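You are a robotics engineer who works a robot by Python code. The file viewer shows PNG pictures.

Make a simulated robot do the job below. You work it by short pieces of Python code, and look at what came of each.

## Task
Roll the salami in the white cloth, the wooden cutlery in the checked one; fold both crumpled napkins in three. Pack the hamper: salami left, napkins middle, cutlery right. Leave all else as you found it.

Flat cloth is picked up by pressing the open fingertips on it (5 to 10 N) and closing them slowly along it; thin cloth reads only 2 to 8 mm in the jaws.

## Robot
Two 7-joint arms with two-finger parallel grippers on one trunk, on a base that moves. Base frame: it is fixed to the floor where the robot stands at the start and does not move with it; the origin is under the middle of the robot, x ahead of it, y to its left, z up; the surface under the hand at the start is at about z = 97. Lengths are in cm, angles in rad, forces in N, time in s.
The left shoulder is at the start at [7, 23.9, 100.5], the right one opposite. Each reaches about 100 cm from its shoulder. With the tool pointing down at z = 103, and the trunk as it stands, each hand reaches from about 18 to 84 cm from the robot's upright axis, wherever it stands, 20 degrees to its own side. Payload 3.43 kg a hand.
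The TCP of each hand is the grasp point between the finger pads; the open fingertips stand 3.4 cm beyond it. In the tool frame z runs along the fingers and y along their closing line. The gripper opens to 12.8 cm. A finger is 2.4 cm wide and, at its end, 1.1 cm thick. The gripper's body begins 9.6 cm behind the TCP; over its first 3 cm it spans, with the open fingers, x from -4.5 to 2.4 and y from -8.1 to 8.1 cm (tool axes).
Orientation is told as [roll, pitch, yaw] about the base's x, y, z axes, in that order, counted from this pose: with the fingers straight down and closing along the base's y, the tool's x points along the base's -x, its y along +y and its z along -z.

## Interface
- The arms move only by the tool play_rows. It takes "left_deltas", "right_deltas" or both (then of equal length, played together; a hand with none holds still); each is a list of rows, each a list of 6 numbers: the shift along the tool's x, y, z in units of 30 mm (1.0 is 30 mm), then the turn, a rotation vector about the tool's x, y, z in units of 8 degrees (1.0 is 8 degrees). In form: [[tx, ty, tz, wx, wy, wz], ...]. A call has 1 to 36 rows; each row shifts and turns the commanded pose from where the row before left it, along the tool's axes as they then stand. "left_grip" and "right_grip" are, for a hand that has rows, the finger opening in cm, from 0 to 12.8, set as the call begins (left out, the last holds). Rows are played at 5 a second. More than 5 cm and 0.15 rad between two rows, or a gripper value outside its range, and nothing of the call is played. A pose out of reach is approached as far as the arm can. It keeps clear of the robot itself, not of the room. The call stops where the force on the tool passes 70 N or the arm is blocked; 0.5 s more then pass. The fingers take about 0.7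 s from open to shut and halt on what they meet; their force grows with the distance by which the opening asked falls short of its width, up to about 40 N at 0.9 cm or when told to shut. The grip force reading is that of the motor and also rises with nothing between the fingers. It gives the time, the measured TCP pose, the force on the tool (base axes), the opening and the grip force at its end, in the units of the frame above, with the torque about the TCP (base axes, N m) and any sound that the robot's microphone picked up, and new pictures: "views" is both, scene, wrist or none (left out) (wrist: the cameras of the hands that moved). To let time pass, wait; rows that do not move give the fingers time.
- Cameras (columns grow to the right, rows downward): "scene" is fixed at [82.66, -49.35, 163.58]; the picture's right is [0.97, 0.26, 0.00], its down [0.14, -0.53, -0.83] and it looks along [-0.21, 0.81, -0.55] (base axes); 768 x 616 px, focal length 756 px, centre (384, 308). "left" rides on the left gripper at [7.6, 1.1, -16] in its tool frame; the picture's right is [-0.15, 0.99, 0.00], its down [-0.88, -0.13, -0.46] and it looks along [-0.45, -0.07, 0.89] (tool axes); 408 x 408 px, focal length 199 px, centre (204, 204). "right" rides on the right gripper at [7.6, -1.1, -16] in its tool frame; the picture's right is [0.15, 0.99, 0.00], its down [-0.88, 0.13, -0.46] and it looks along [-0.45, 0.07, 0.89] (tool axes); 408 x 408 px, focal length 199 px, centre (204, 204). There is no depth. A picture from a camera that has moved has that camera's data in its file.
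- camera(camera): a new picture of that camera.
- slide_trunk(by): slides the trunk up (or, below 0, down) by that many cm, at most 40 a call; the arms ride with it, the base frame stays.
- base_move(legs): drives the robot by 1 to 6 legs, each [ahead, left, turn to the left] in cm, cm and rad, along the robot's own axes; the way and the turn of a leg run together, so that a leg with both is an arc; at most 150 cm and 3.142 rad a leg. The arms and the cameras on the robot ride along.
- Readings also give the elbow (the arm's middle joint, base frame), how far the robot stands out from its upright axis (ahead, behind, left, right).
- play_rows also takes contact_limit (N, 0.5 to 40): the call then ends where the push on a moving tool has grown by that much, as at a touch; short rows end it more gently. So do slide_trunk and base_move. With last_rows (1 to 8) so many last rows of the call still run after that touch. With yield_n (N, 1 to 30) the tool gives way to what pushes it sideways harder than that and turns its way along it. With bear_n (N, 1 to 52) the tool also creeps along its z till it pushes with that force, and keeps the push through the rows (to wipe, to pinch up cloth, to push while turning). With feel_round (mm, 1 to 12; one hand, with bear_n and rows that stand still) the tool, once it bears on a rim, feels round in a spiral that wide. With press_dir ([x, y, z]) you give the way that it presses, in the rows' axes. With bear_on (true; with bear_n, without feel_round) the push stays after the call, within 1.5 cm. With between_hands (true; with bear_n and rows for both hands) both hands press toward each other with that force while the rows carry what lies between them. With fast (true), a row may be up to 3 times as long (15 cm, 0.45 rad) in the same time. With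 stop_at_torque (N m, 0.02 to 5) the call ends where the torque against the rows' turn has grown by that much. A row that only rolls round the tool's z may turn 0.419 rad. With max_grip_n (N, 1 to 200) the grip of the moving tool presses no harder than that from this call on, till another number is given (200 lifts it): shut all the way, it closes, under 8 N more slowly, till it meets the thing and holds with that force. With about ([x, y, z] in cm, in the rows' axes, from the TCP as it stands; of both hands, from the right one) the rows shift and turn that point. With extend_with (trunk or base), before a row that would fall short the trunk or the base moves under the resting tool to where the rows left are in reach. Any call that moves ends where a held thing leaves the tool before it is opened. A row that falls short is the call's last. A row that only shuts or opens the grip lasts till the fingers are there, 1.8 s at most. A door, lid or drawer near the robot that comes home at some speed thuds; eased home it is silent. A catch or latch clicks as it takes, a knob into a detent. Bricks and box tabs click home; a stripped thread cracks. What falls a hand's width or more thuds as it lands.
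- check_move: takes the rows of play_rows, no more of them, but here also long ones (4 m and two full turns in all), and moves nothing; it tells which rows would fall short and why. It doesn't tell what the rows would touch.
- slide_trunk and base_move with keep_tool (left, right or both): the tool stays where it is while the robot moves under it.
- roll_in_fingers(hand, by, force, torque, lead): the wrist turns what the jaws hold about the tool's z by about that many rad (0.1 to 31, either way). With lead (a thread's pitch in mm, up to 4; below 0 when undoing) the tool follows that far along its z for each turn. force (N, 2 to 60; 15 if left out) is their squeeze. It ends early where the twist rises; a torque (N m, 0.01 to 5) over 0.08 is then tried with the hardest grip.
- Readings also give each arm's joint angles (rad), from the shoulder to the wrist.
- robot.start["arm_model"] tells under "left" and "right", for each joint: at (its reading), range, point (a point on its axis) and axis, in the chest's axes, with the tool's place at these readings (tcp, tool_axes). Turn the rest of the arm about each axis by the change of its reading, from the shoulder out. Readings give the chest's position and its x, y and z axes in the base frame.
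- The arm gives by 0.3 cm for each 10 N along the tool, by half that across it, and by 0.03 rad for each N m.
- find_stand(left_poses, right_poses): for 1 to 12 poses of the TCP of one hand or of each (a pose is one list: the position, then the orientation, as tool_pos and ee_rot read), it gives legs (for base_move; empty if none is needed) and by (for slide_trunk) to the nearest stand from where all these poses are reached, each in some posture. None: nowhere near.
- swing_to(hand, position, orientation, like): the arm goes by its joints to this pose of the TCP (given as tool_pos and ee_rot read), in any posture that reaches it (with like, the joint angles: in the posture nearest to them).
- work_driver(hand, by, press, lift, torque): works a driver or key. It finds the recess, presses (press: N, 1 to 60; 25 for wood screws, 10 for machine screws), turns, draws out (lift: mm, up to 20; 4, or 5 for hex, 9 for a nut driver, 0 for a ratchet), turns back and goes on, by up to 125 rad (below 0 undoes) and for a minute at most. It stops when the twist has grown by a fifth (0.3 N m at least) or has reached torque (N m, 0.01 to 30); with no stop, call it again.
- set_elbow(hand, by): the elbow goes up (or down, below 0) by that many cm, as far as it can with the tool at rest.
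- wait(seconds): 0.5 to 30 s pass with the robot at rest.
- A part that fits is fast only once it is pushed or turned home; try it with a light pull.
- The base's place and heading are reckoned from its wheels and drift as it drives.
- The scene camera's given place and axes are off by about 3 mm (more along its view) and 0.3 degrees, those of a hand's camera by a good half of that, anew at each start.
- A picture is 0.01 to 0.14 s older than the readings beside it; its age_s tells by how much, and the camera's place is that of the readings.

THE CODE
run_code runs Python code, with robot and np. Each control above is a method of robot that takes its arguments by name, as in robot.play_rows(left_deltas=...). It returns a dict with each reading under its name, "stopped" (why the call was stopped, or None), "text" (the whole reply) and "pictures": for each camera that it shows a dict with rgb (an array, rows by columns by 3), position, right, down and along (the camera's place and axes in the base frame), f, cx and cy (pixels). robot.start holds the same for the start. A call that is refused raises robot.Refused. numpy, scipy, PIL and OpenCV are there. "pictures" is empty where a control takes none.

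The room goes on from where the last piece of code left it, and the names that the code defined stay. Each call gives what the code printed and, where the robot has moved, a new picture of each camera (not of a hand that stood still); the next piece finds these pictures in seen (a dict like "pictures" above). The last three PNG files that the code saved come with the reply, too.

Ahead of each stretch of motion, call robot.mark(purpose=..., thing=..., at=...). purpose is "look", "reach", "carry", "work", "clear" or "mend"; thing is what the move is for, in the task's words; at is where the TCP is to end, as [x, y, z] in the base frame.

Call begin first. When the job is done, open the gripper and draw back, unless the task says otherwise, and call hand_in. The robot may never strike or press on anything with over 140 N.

Request:
begin()

```text
The code runs in /workdir/runs/start0.
t: 0.0
left_tool_pos: [61.05, 40.25, 123.86]
left_ee_rot: [0.0, 0.002, 0.005]
left_force: [0.0, 0.0, 0.0]
left_wrist_torque: [0.0, 0.0, 0.0]
left_gripper_width: 12.8
left_grasp_force: 0.1
left_joint angles: [2.541, 0.48, -2.351, 0.787, -0.834, 2.009, -3.004]
left_elbow: [31.0, 41.7, 131.4]
right_tool_pos: [43.69, -6.59, 122.6]
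right_ee_rot: [0.0, 0.004, 0.0]
right_force: [0.0, 0.0, 0.0]
right_wrist_torque: [0.0, 0.0, 0.0]
right_gripper_width: 12.8
right_grasp_force: 0.0
right_joint angles: [2.688, 0.321, -1.918, 1.491, -0.545, 1.756, -2.068]
right_elbow: [26.3, -34.5, 137.4]
trunk travel left (down, up): [-48.5, 45.5]
robot x, y, heading: [0.33, 0.41, -0.0]
stands out: [66.0, 30.0, 50.0, 42.0]
chest position: [0.35, 0.08, 100.47]
chest axes: [[1.0, -0.0001, -0.0035], [0.0001, 1.0, -0.0008], [0.0035, 0.0008, 1.0]]
at 0 s; pictures: scene, right, left
```

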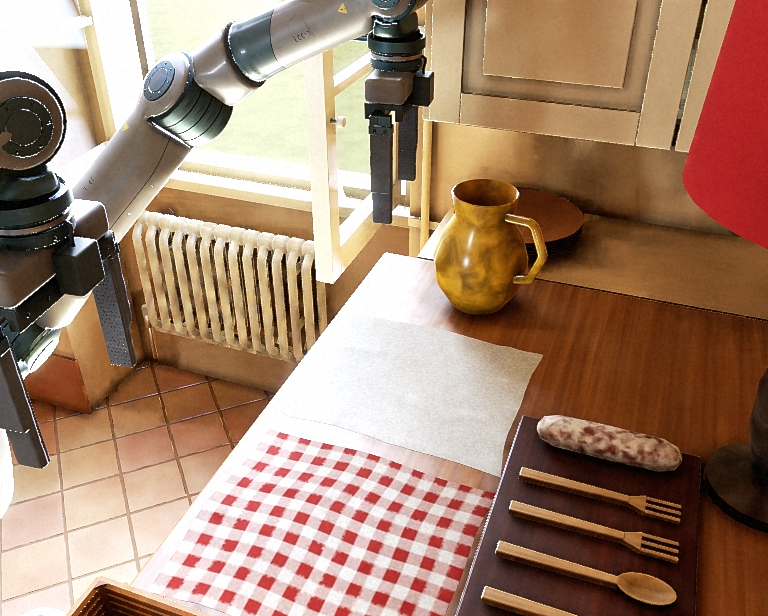

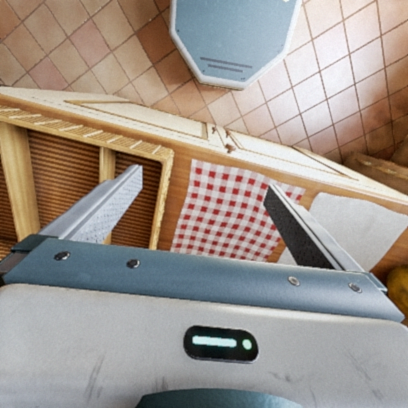

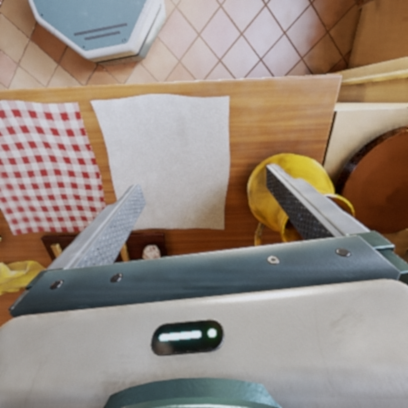

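```python
from PIL import Image
import json
print(robot.start.keys())
P=robot.start['pictures']
for k,v in P.items():
    print(k,{a:(np.round(b,3).tolist() if a!='rgb' else b.shape) for a,b in v.items()})
def save(p,name,s=2,box=None):
    im=Image.fromarray(p['rgb'] if isinstance(p,dict) else p)
    if box: im=im.crop(box)
    im=im.resize((int(im.width*s),int(im.height*s)),Image.LANCZOS); im.save(name)
save(P['scene'],'s.png',2); save(P['left'],'l.png',3); save(P['right'],'r.png',3)
print(robot.start['arm_model'])
print([m for m in dir(robot) if not m.startswith('_')])
```

```text
dict_keys(['stopped', 'text', 't', 'left_tool_pos', 'left_ee_rot', 'left_force', 'left_wrist_torque', 'left_gripper_width', 'left_grasp_force', 'left_joint angles', 'left_elbow', 'right_tool_pos', 'right_ee_rot', 'right_force', 'right_wrist_torque', 'right_gripper_width', 'right_grasp_force', 'right_joint angles', 'right_elbow', 'trunk travel left (down, up)', 'robot x, y, heading', 'stands out', 'chest position', 'chest axes', 'pictures', 'arm_model'])
scene {'position': [82.66, -49.35, 163.58], 'right': [0.966, 0.257, 0.0], 'down': [0.141, -0.532, -0.835], 'along': [-0.214, 0.807, -0.55], 'f': 755.5, 'cx': 384.0, 'cy': 308.0, 'age_s': 0.12, 'rgb': (616, 768, 3)}
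right {'position': [36.07, -7.71, 138.69], 'right': [-0.146, 0.989, 0.0], 'down': [0.882, 0.13, 0.453], 'along': [0.448, 0.067, -0.891], 'f': 198.9, 'cx': 204.0, 'cy': 204.0, 'age_s': 0.036, 'rgb': (408, 408, 3)}
left {'position': [53.43, 41.38, 139.81], 'right': [0.142, 0.99, -0.0], 'down': [0.882, -0.127, 0.455], 'along': [0.45, -0.065, -0.891], 'f': 198.9, 'cx': 204.0, 'cy': 204.0, 'age_s': 0.022, 'rgb': (408, 408, 3)}
{'left': {'at': [2.5405, 0.48031, -2.35166, 0.78732, -0.83409, 2.0087, -3.00354], 'range': [[-1.15192, 2.96706], [-0.40143, 2.56563], [-2.56563, 2.56563], [0.03491, 2.51327], [-2.86234, 2.86234], [-2.00713, 2.00713], [-3.00197, 3.00197]], 'point': [[6.65, 16.25, 0.07], [6.65, 23.86, 0.08], [13.07, 29.79, 9.51], [30.53, 41.57, 31.09], [39.56, 42.79, 37.7], [60.05, 40.04, 47.52], [60.09, 40.04, 42.02]], 'axis': [[0.0, -1.0, -0.0008], [-0.8267, -0.0005, 0.5627], [-0.499, -0.4615, -0.7335], [0.4042, 0.6248, -0.668], [-0.8953, 0.1205, -0.4289], [0.1327, 0.9912, 0.0016], [-0.0056, -0.0009, 1.0]], 'slides': [False, False, False, False, False, False, False], 'tcp': [60.19, 40.06, 23.92], 'tool_axes': [[-1.0, -0.0049, -0.0056], [-0.0049, 1.0, 0.0009], [0.0056, 0.0009, -1.0]]}, 'right': {'at': [2.68763, 0.32062, -1.91829, 1.49086, -0.54454, 1.7558, -2.06769], 'range': [[-1.15192, 2.96706], [-0.40143, 2.56563], [-2.56563, 2.56563], [0.03491, 2.51327], [-2.86234, 2.86234], [-2.00713, 2.00713], [-3.00197, 3.00197]], 'point': [[6.65, -16.41, 0.05], [6.65, -24.03, 0.04], [11.96, -28.09, 11.02], [25.78, -34.65, 37.02], [32.04, -26.6, 41.78], [42.74, -6.82, 46.06], [42.76, -6.81, 40.56]], 'axis': [[0.0, -1.0, -0.0008], [0.9002, 0.0004, -0.4354], [0.4132, -0.3159, 0.8541], [-0.7997, 0.3228, 0.5063], [0.4672, 0.8641, 0.187], [-0.8794, 0.4761, -0.0031], [0.0042, 0.0013, -1.0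]], 'slides': [False, False, False, False, False, False, False], 'tcp': [42.83, -6.79, 22.46], 'tool_axes': [[-1.0, -0.0007, -0.0042], [-0.0007, 1.0, 0.0013], [0.0042, 0.0013, -1.0]]}}
['Refused', 'start']
at 0 s; pictures: s.png, l.png, r.png
```

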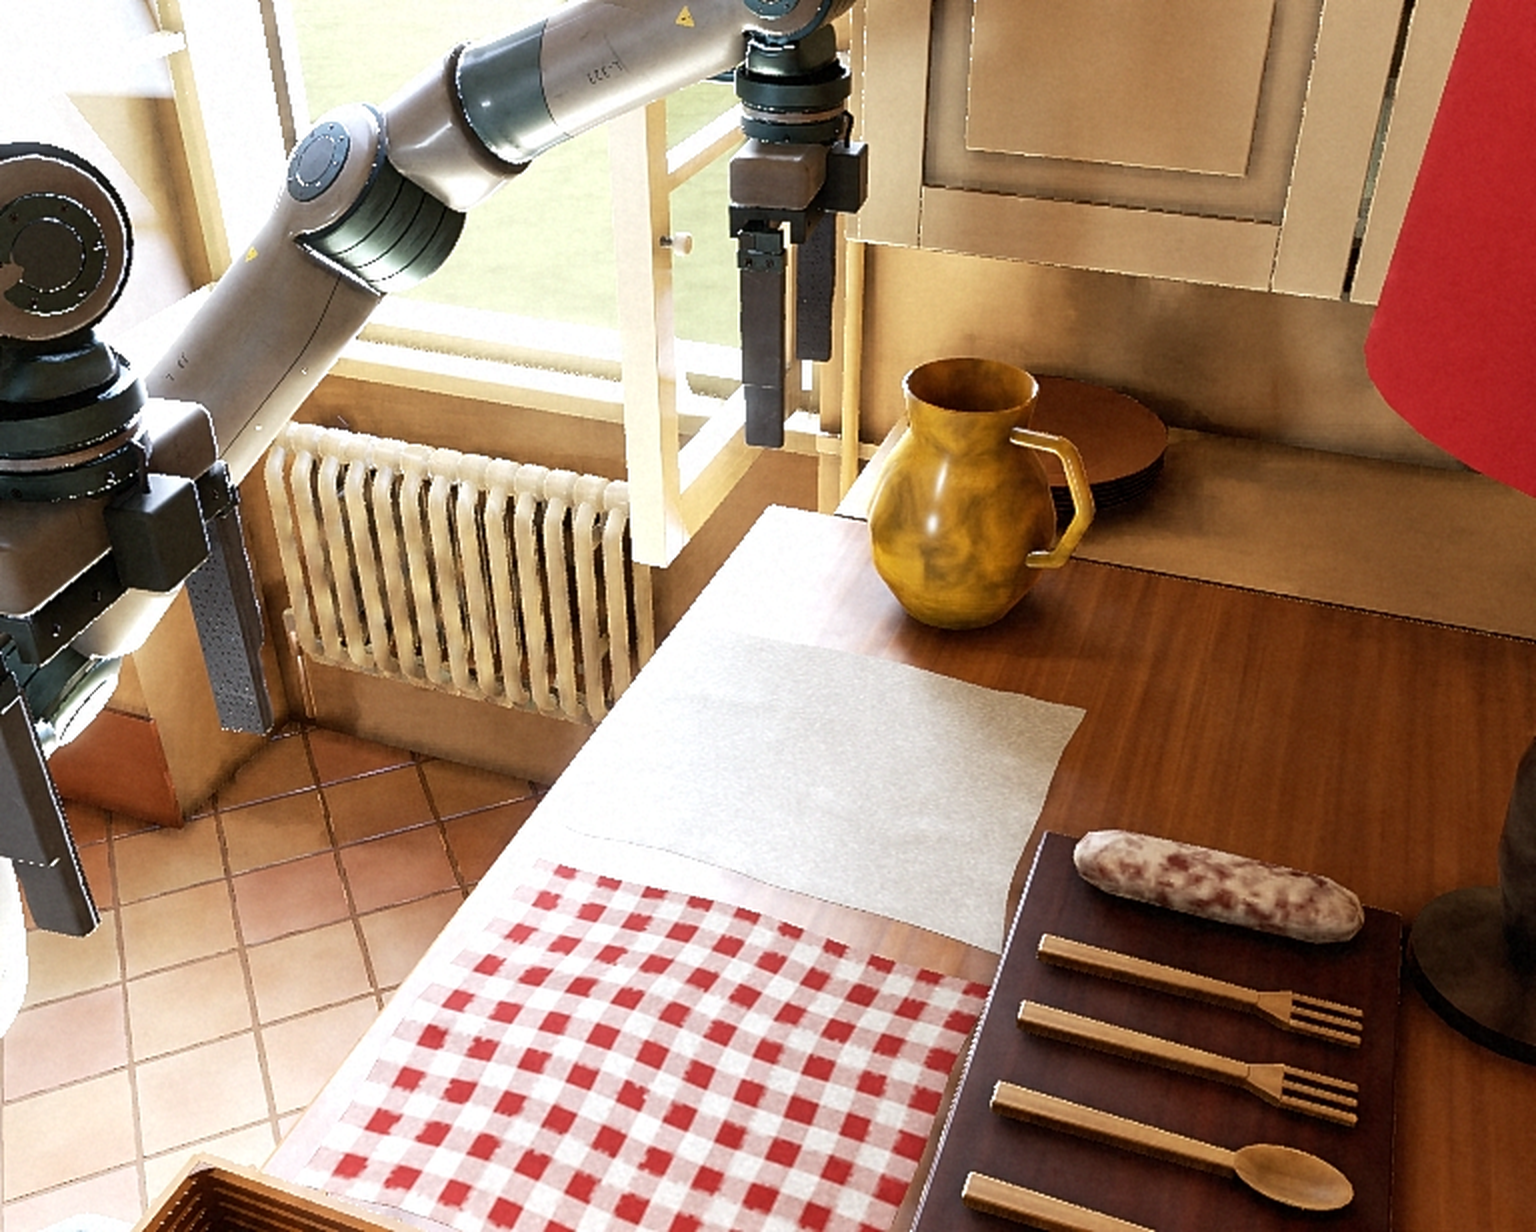

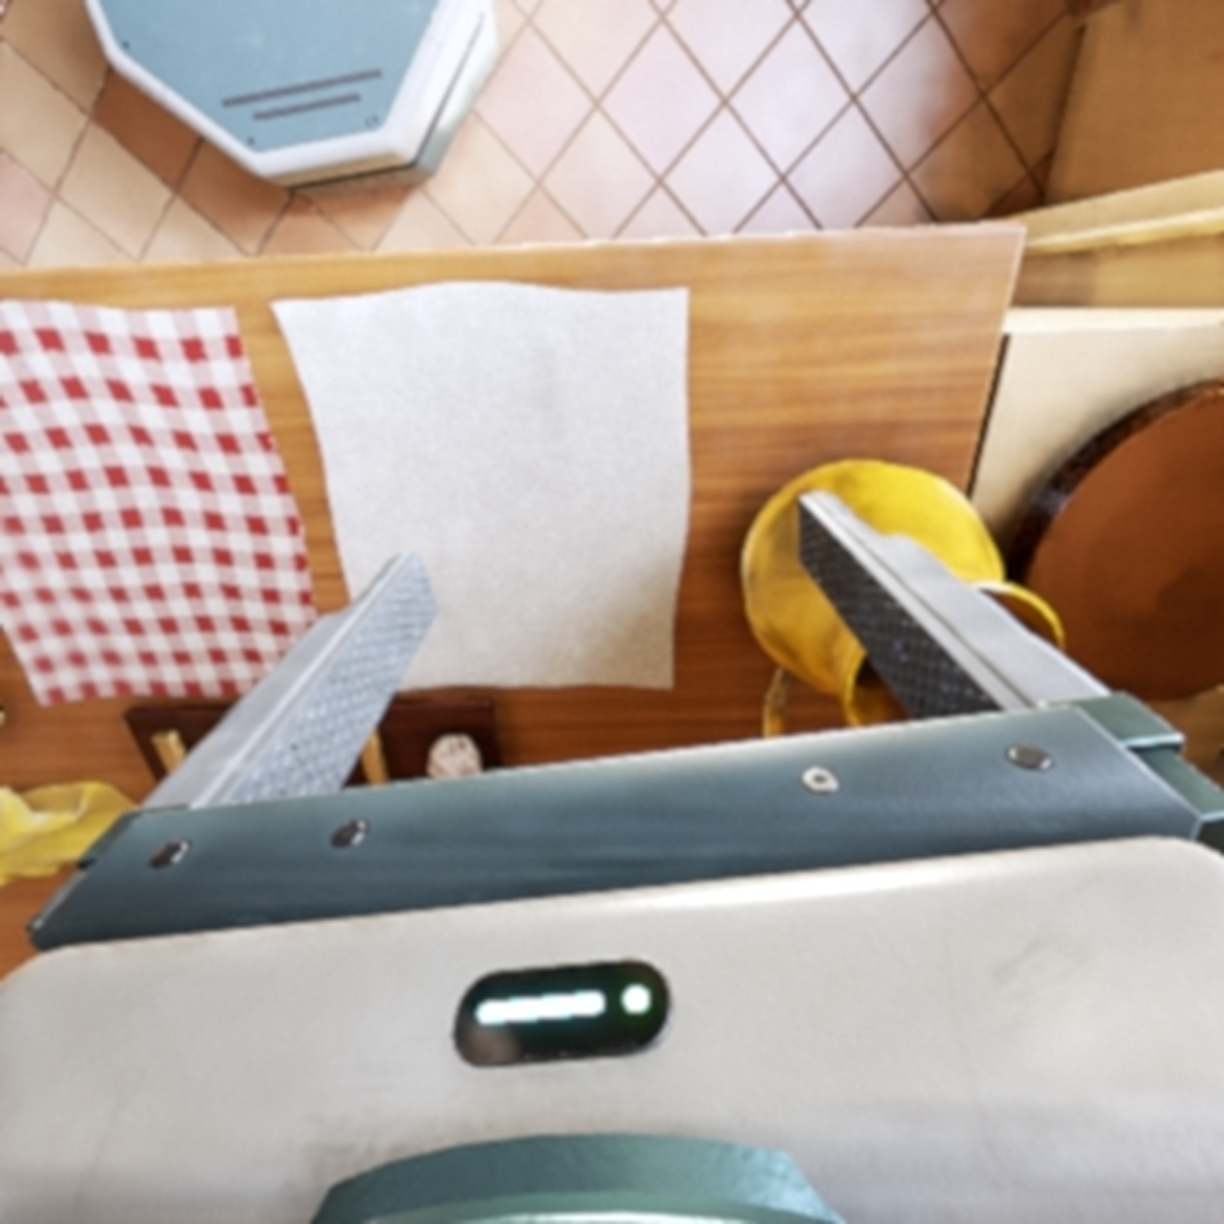

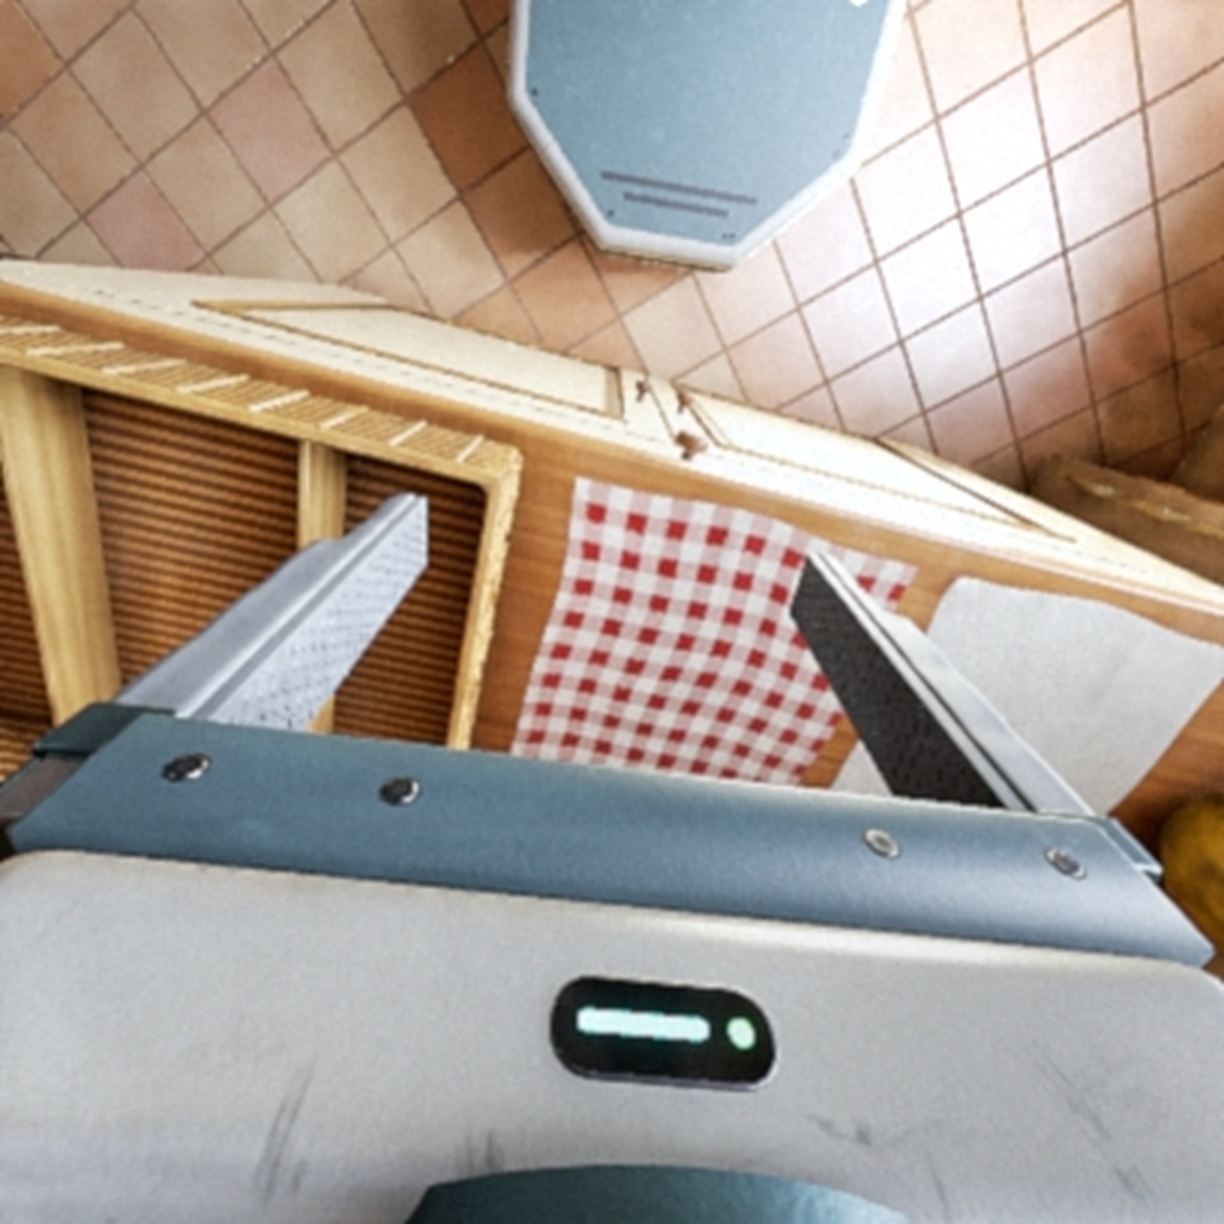

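```python
import cv2
def ray(p,u,v):
    d=np.array(p['along'])+np.array(p['right'])*(u-p['cx'])/p['f']+np.array(p['down'])*(v-p['cy'])/p['f']
    return np.array(p['position'],float),d/np.linalg.norm(d)
def onz(p,u,v,z=97.):
    o,d=ray(p,u,v); return o+d*(z-o[2])/d[2]
def proj(p,X):
    X=np.asarray(X,float)-np.array(p['position'])
    a=X@np.array(p['along'])
    return np.stack([p['cx']+p['f']*(X@np.array(p['right']))/a, p['cy']+p['f']*(X@np.array(p['down']))/a],-1)
def tri(*obs):
    A=np.zeros((3,3));b=np.zeros(3);rs=[]
    for p,u,v in obs:
        o,d=ray(p,u,v);M=np.eye(3)-np.outer(d,d);A+=M;b+=M@o;rs.append((o,M))
    X=np.linalg.solve(A,b)
    return X,[float(np.linalg.norm(M@(X-o))) for o,M in rs]
def ortho(p,name,xr=(35,115),yr=(-60,70),z=97.,s=10,grid=5):
    # up = +x, left = +y
    H=int((xr[1]-xr[0])*s);W=int((yr[1]-yr[0])*s)
    xs=xr[1]-(np.arange(H)+.5)/s; ys=yr[1]-(np.arange(W)+.5)/s
    X=np.stack(list(np.meshgrid(xs,ys,indexing='ij'))+[np.full((H,W),z)],-1)
    uv=proj(p,X).astype(np.float32)
    a=(X-np.array(p['position']))@np.array(p['along']); uv[a<=0]=-1
    im=cv2.remap(np.ascontiguousarray(p['rgb']),uv[...,0]-.5,uv[...,1]-.5,cv2.INTER_CUBIC)
    if grid:
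        ov=im.copy()
        for x in range(int(np.ceil(xr[0]/grid))*grid,int(xr[1])+1,grid):
            r=int((xr[1]-x)*s); cv2.line(ov,(0,r),(W,r),(0,255,255),1)
        for y in range(int(np.ceil(yr[0]/grid))*grid,int(yr[1])+1,grid):
            c=int((yr[1]-y)*s); cv2.line(ov,(c,0),(c,H),(0,255,255),1)
        im=cv2.addWeighted(ov,.35,im,.65,0)
        for x in range(int(np.ceil(xr[0]/grid))*grid,int(xr[1])+1,grid):
            r=int((xr[1]-x)*s); cv2.putText(im,str(x),(2,r-2),0,.45,(0,255,0),1)
        for y in range(int(np.ceil(yr[0]/grid))*grid,int(yr[1])+1,grid):
            c=int((yr[1]-y)*s); cv2.putText(im,str(y),(c+2,12),0,.45,(0,255,0),1)
    if name: Image.fromarray(im).save(name)
    return im
ortho(P['scene'],'os.png');ortho(P['left'],'ol.png');ortho(P['right'],'or.png')
print(tri((P['scene'],542,354),(P['left'],673/3,688/3)))
print(tri((P['scene'],386,253),(P['left'],1024/3,228/3)))
print(tri((P['scene'],523,416),(P['left'],492/3,700/3)))
```

```text
(array([82.49214728, 42.26978859, 97.33346326]), [0.33242008085516467, 0.33242008085518393])
(array([52.45269077, 66.8711532 , 96.45848254]), [0.3127230475511324, 0.312723047551159])
(array([81.2070525 , 26.98412546, 98.01609996]), [0.19769476893334056, 0.19769476893334229])
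at 0 s; pictures: os.png, ol.png, or.png
```

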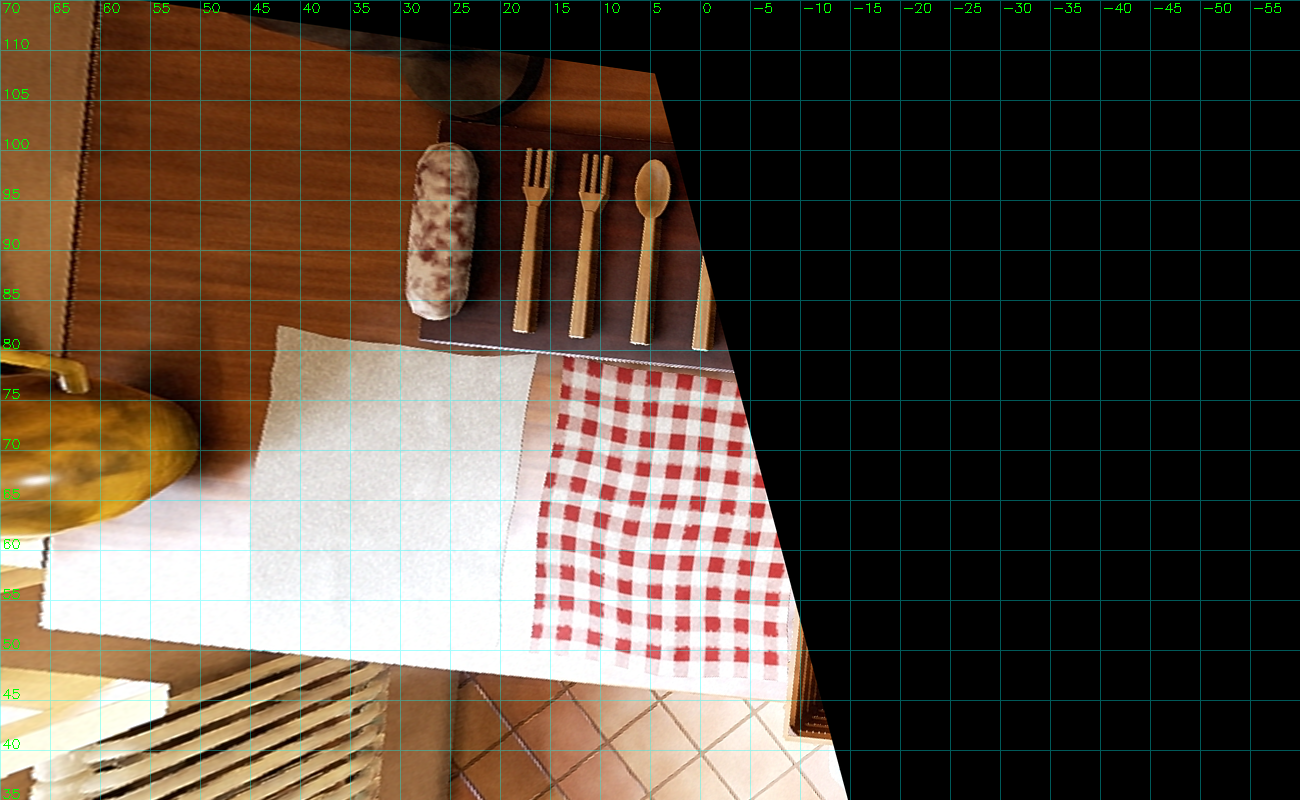

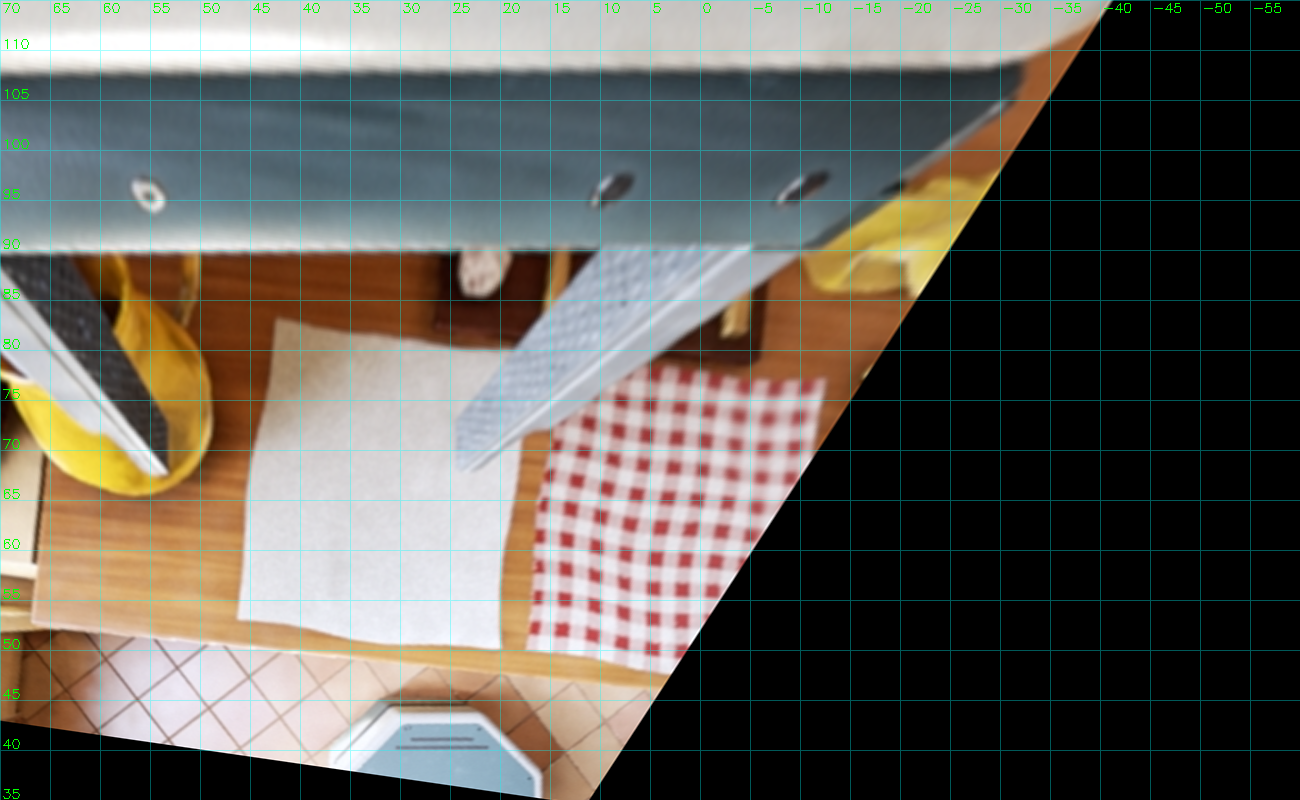

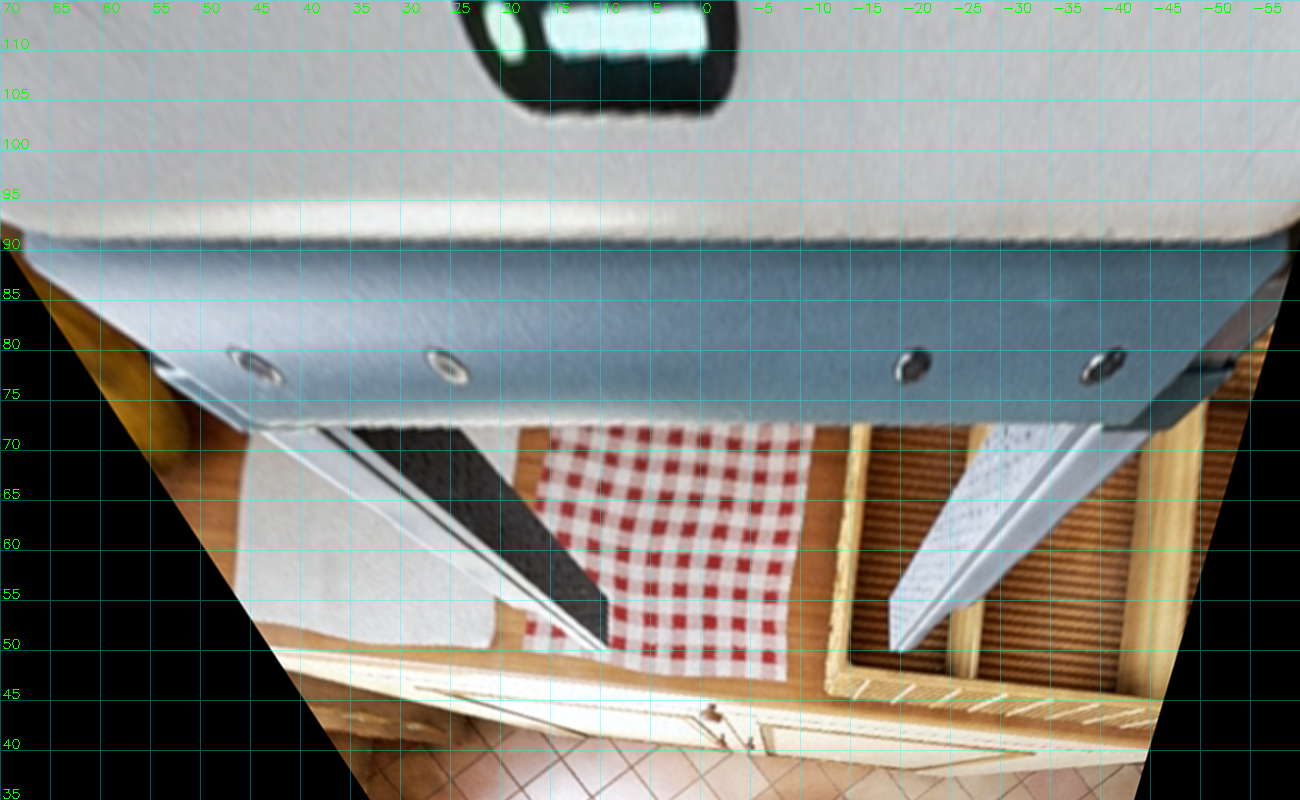

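```python
L,R,S=P['left'],P['right'],P['scene']
print('base front corners',tri((L,262/3,176/3),(R,600/3,248/3)),tri((L,415/3,164/3),(R,728/3,268/3)))
for uv in [(400,305),(620,365),(880,435),(1030,495),(0,258)]:
    print('floor line',onz(R,uv[0]/3,uv[1]/3,0),onz(R,uv[0]/3,uv[1]/3,10))
print('hamper corner',tri((S,100,577),(R,517/3,455/3)))
print('salami near end',tri((S,540,428),(L,452/3,755/3)))
print('spoon2 near end',tri((S,484,590),(L,163/3,735/3)))
print('jug handle',tri((S,541,258),(L,770/3,720/3)))
print('cam left in scene',proj(S,L['position']),proj(S,robot.start['left_tool_pos']))
save(S,'a.png',5,(470,395,720,616)); save(S,'b.png',4,(270,300,560,500))
```

```text
base front corners (array([ 27.43771668, -10.84010509,  24.48691367]), [0.1831758226020636, 0.1831758226020585]) (array([27.06385997, 11.70917213, 16.13787849]), [0.4114551006636141, 0.4114551006636154])
floor line [ 41.84320311 -51.08358253   0.        ] [ 41.42693639 -47.95620618  10.        ]
floor line [46.54100218 -4.35719443  0.        ] [45.78600887 -4.59894261 10.        ]
floor line [52.44071153 56.17171254  0.        ] [51.26033    51.56563333 10.        ]
floor line [60.53963461 96.20049792  0.        ] [58.77529438 88.70821312 10.        ]
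floor line [  45.10053309 -130.20090877    0.        ] [  44.44940228 -121.36891592   10.        ]
hamper corner (array([ 44.69773217, -12.05746686, 102.70413029]), [0.13779175675835556, 0.137791756758365])
salami near end (array([ 83.96741752,  23.05372184, 100.41049011]), [0.7628925414146432, 0.7628925414146501])
spoon2 near end (array([80.17761773, -1.30912436, 99.1317859 ]), [0.050074657736245747, 0.0500746577362223])
jug handle (array([ 79.4910723 ,  48.55969431, 108.66045675]), [0.9346845196820254, 0.934684519682021])
cam left in scene [343.68110104  42.25199841] [400.32298579 173.69975455]
at 0 s; pictures: a.png, b.png
```

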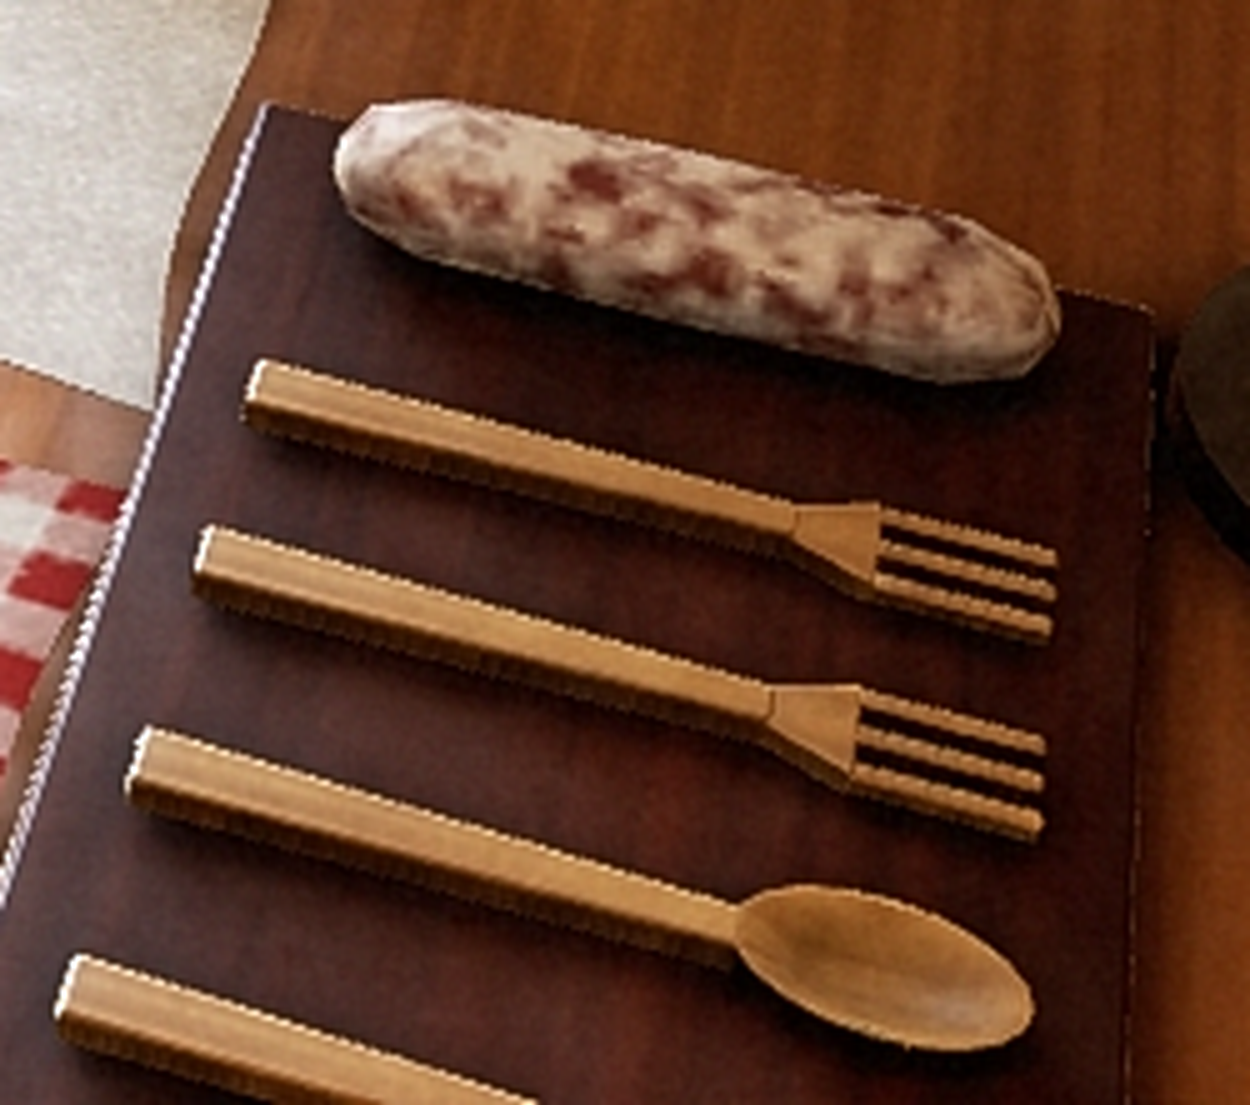

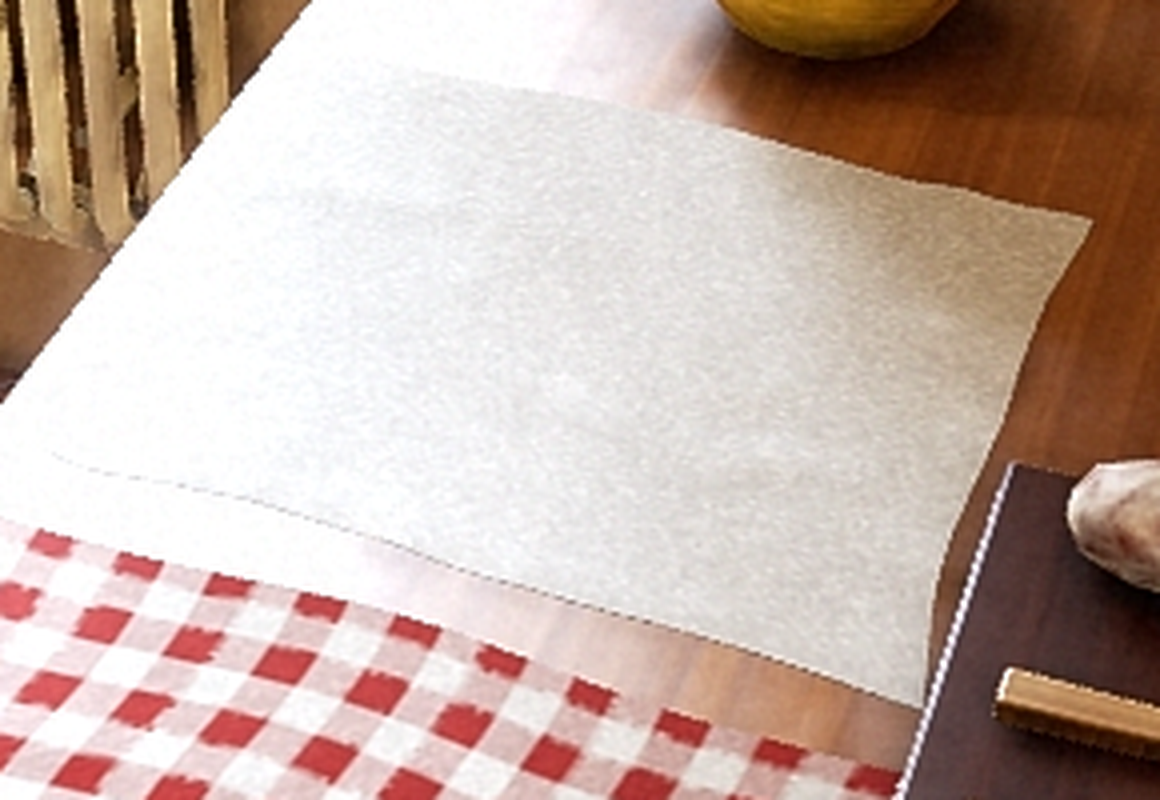

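```python
from scipy.spatial.transform import Rotation as Rot, Slerp
from scipy.optimize import least_squares
np.set_printoptions(precision=2,suppress=True,linewidth=160)
R0=np.diag([-1.,1,-1]); D=np.radians
def rpy2R(r): return Rot.from_euler('xyz',r).as_matrix()@R0
def R2rpy(Rm): return Rot.from_matrix(Rm@R0).as_euler('xyz')
PSI=-0.1
U=np.array([np.cos(PSI),np.sin(PSI),0]);V=np.array([-np.sin(PSI),np.cos(PSI),0]);Z=np.array([0,0,1.])
def W(u,v,z): return U*u+V*v+Z*z
def T(X): X=np.asarray(X,float); return np.stack([X@U,X@V,X@Z],-1)
def rv(a,deg): return Rot.from_rotvec(np.asarray(a,float)*D(deg)).as_matrix()
def ori(yaw=0,fwd=0,left=0):
    # yaw in the table frame (deg); fingers then tilted to point forward (+u) / left (+v)
    t=-V*fwd+U*left
    return Rot.from_rotvec(D(1)*t).as_matrix()@rv(Z,yaw+np.degrees(PSI))@R0
ST=dict(robot.start)
def upd(r):
    global ST
    for k,v in r.items():
        if k!='pictures': ST[k]=v
    return r
def pose(h): return np.array(ST[h+'_tool_pos'],float),rpy2R(ST[h+'_ee_rot'])
AM=robot.start['arm_model']
def fk(h,q,chest=None):
    m=AM[h];Rm=np.eye(3);t=np.zeros(3);pts=[]
    for i in range(7):
        p=np.array(m['point'][i]);a=np.array(m['axis'][i]);a=a/np.linalg.norm(a)
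        pts.append(Rm@p+t)
        Ri=Rot.from_rotvec(a*(q[i]-m['at'][i])).as_matrix()
        t=Rm@(p-Ri@p)+t;Rm=Rm@Ri
    pos=Rm@np.array(m['tcp'])+t;Rt=Rm@np.array(m['tool_axes']).T
    if chest is None: chest=(np.array(ST['chest position']),np.array(ST['chest axes']).T)
    c,C=chest
    return c+C@pos,C@Rt,np.array([c+C@p for p in pts])
def ik(h,p,Rt,q0=None,chest=None,w=0.3):
    if q0 is None: q0=np.array(ST[h+'_joint angles'])
    rg=np.array(AM[h]['range']);q0=np.clip(q0,rg[:,0]+.01,rg[:,1]-.01)
    def f(q):
        a,b,_=fk(h,q,chest)
        return np.r_[a-p,30*Rot.from_matrix(b@Rt.T).as_rotvec(),w*(q-q0)]
    s=least_squares(f,q0,bounds=(rg[:,0],rg[:,1]))
    return s.x,float(np.linalg.norm(s.fun[:6]))
print(fk('left',ST['left_joint angles'])[0],fk('right',ST['right_joint angles'])[0])
for h in('left','right'):
    pts=np.array(AM[h]['point']);print(np.linalg.norm(pts[3]-pts[1]),np.linalg.norm(pts[5]-pts[3]))
def chest_at(x,y,z,th=PSI): return (np.array([x,y,z]),rv(Z,np.degrees(th)))
for cz in (110,122):
  ch=chest_at(9,12,cz)
  for h,p,o,q7 in [('left',[91.5,23.5,102],ori(0,20),-3),('left',[91.5,23.5,102],ori(180,20),0),('left',[52,39,100.4],ori(90),-1.5),('right',[51,26,100.4],ori(-90),-.5),('right',[75,22,100.4],ori(-90),-.5),('right',[88,0,101.5],ori(0,15),-2),('right',[88,15,101.5],ori(0,25),-2),('left',[88,0,101.5],ori(0,20),-3)]:
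    q0=np.array(ST[h+'_joint angles']);q0[6]=q7
    q,e=ik(h,np.array(p),o,q0,ch);print(cz,h,p,q,round(e,2),fk(h,q,ch)[2][3])
print(T([[82.5,42.3,97],[52.4,66.8,97],[45.3,-5,97],[44.7,-12,102.7]]))
```

```text
[ 60.61  40.12 124.2 ] [ 43.25  -6.71 122.81]
42.95949953153552 33.81887342890061
42.968147504866906 33.821178276340405
110 left [91.5, 23.5, 102] [ 2.12  0.32 -2.33  1.16 -1.05  1.05 -2.52] 0.01 [ 55.46  42.4  129.8 ]
110 left [91.5, 23.5, 102] [ 2.13  0.31 -2.36  1.16 -1.03  1.03  0.61] 0.01 [ 55.33  42.1  130.14]
110 left [52, 39, 100.4] [ 2.64  0.98 -2.44  2.34 -1.11  1.3  -0.52] 0.01 [ 35.82  67.72 131.58]
110 right [51, 26, 100.4] [ 2.41 -0.23 -2.01  1.7  -0.68  1.01 -0.11] 0.0 [ 42.79  -2.84 139.65]
110 right [75, 22, 100.4] [ 2.04 -0.28 -2.12  0.88 -0.78  1.41 -0.61] 0.01 [ 51.23  -1.9  126.98]
110 right [88, 0, 101.5] [ 2.02  0.04 -2.2   0.93 -1.02  1.22 -2.42] 0.01 [ 52.49 -15.81 127.16]
110 right [88, 15, 101.5] [ 2.04 -0.21 -2.24  0.89 -1.07  1.09 -2.18] 0.01 [ 51.86  -4.94 127.2 ]
110 left [88, 0, 101.5] [ 2.05 -0.12 -2.3   0.88 -0.94  1.12 -2.34] 0.01 [ 55.49  23.79 127.75]
122 left [91.5, 23.5, 102] [ 1.97  0.33 -2.37  1.23 -1.19  0.87 -2.4 ] 0.01 [ 57.82  42.71 136.29]
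122 left [91.5, 23.5, 102] [ 1.98  0.32 -2.39  1.23 -1.16  0.86  0.74] 0.01 [ 57.74  42.36 136.67]
122 left [52, 39, 100.4] [ 2.28  1.04 -2.39  2.42 -1.47  1.2  -0.35] 0.01 [ 40.94  68.72 135.77]
122 right [51, 26, 100.4] [ 2.27 -0.34 -2.15  1.77 -0.83  0.79  0.  ] 0.01 [ 46.18   0.86 146.11]
122 right [75, 22, 100.4] [ 1.9  -0.28 -2.19  0.97 -0.87  1.23 -0.55] 0.01 [ 53.36  -2.26 133.37]
122 right [88, 0, 101.5] [ 1.89  0.05 -2.26  1.03 -1.11  1.04 -2.32] 0.0 [ 54.36 -16.55 133.77]
122 right [88, 15, 101.5] [ 1.91 -0.22 -2.31  0.97 -1.2   0.93 -2.04] 0.0 [ 53.88  -5.02 133.69]
122 left [88, 0, 101.5] [ 1.92 -0.12 -2.36  0.97 -1.06  0.95 -2.22] 0.01 [ 57.61  23.83 134.33]
[[ 77.86  50.32  97.  ]
 [ 45.47  71.7   97.  ]
 [ 45.57  -0.45  97.  ]
 [ 45.67  -7.48 102.7 ]]
at 0 s; pictures: none, as the robot has not moved
```

```python
robot.mark(purpose="reach",thing="salami",at=[73,42,140])
r=upd(robot.slide_trunk(by=16));print(r['stopped'])
r=upd(robot.base_move(legs=[[8.5,9,-0.1]]));print(r['text'])
def cam(n): return robot.camera(camera=n)['pictures'][n]
P1={n:cam(n) for n in('scene','left','right')}
def orthoT(p,name,ur=(40,115),vr=(-60,75),z=97.,s=10,grid=5):
    q=dict(p)
    for k in('position','right','down','along'): q[k]=T(p[k])
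    return ortho(q,name,ur,vr,z,s,grid)
orthoT(P1['right'],'or.png');orthoT(P1['left'],'ol.png');save(P1['right'],'r.png',3)
```

```text
None
t: 4.8
left_tool_pos: [73.87, 42.45, 139.87]
left_ee_rot: [-0.002, 0.002, -0.096]
left_force: [1.0, 0.0, 0.1]
left_wrist_torque: [-0.02, 0.17, 0.0]
left_gripper_width: 12.8
left_grasp_force: 0.0
left_joint angles: [2.541, 0.48, -2.353, 0.787, -0.833, 2.009, -3.004]
left_elbow: [44.1, 46.9, 147.4]
right_tool_pos: [51.9, -2.44, 138.57]
right_ee_rot: [0.0, 0.004, -0.1]
right_force: [-0.3, -0.4, 0.0]
right_wrist_torque: [0.06, -0.05, 0.01]
right_gripper_width: 12.8
right_grasp_force: 0.1
right_joint angles: [2.688, 0.321, -1.92, 1.492, -0.545, 1.756, -2.068]
right_elbow: [31.8, -28.5, 153.4]
trunk travel left (down, up): [-64.5, 29.5]
robot x, y, heading: [9.07, 8.71, -0.102]
stands out: [66.0, 30.0, 50.0, 42.0]
chest position: [9.47, 8.55, 116.47]
chest axes: [[0.995, -0.1003, -0.0032], [0.1003, 0.995, -0.0007], [0.0032, 0.0004, 1.0]]
at 5 s; pictures: scene, right, left, or.png, ol.png, r.png
```

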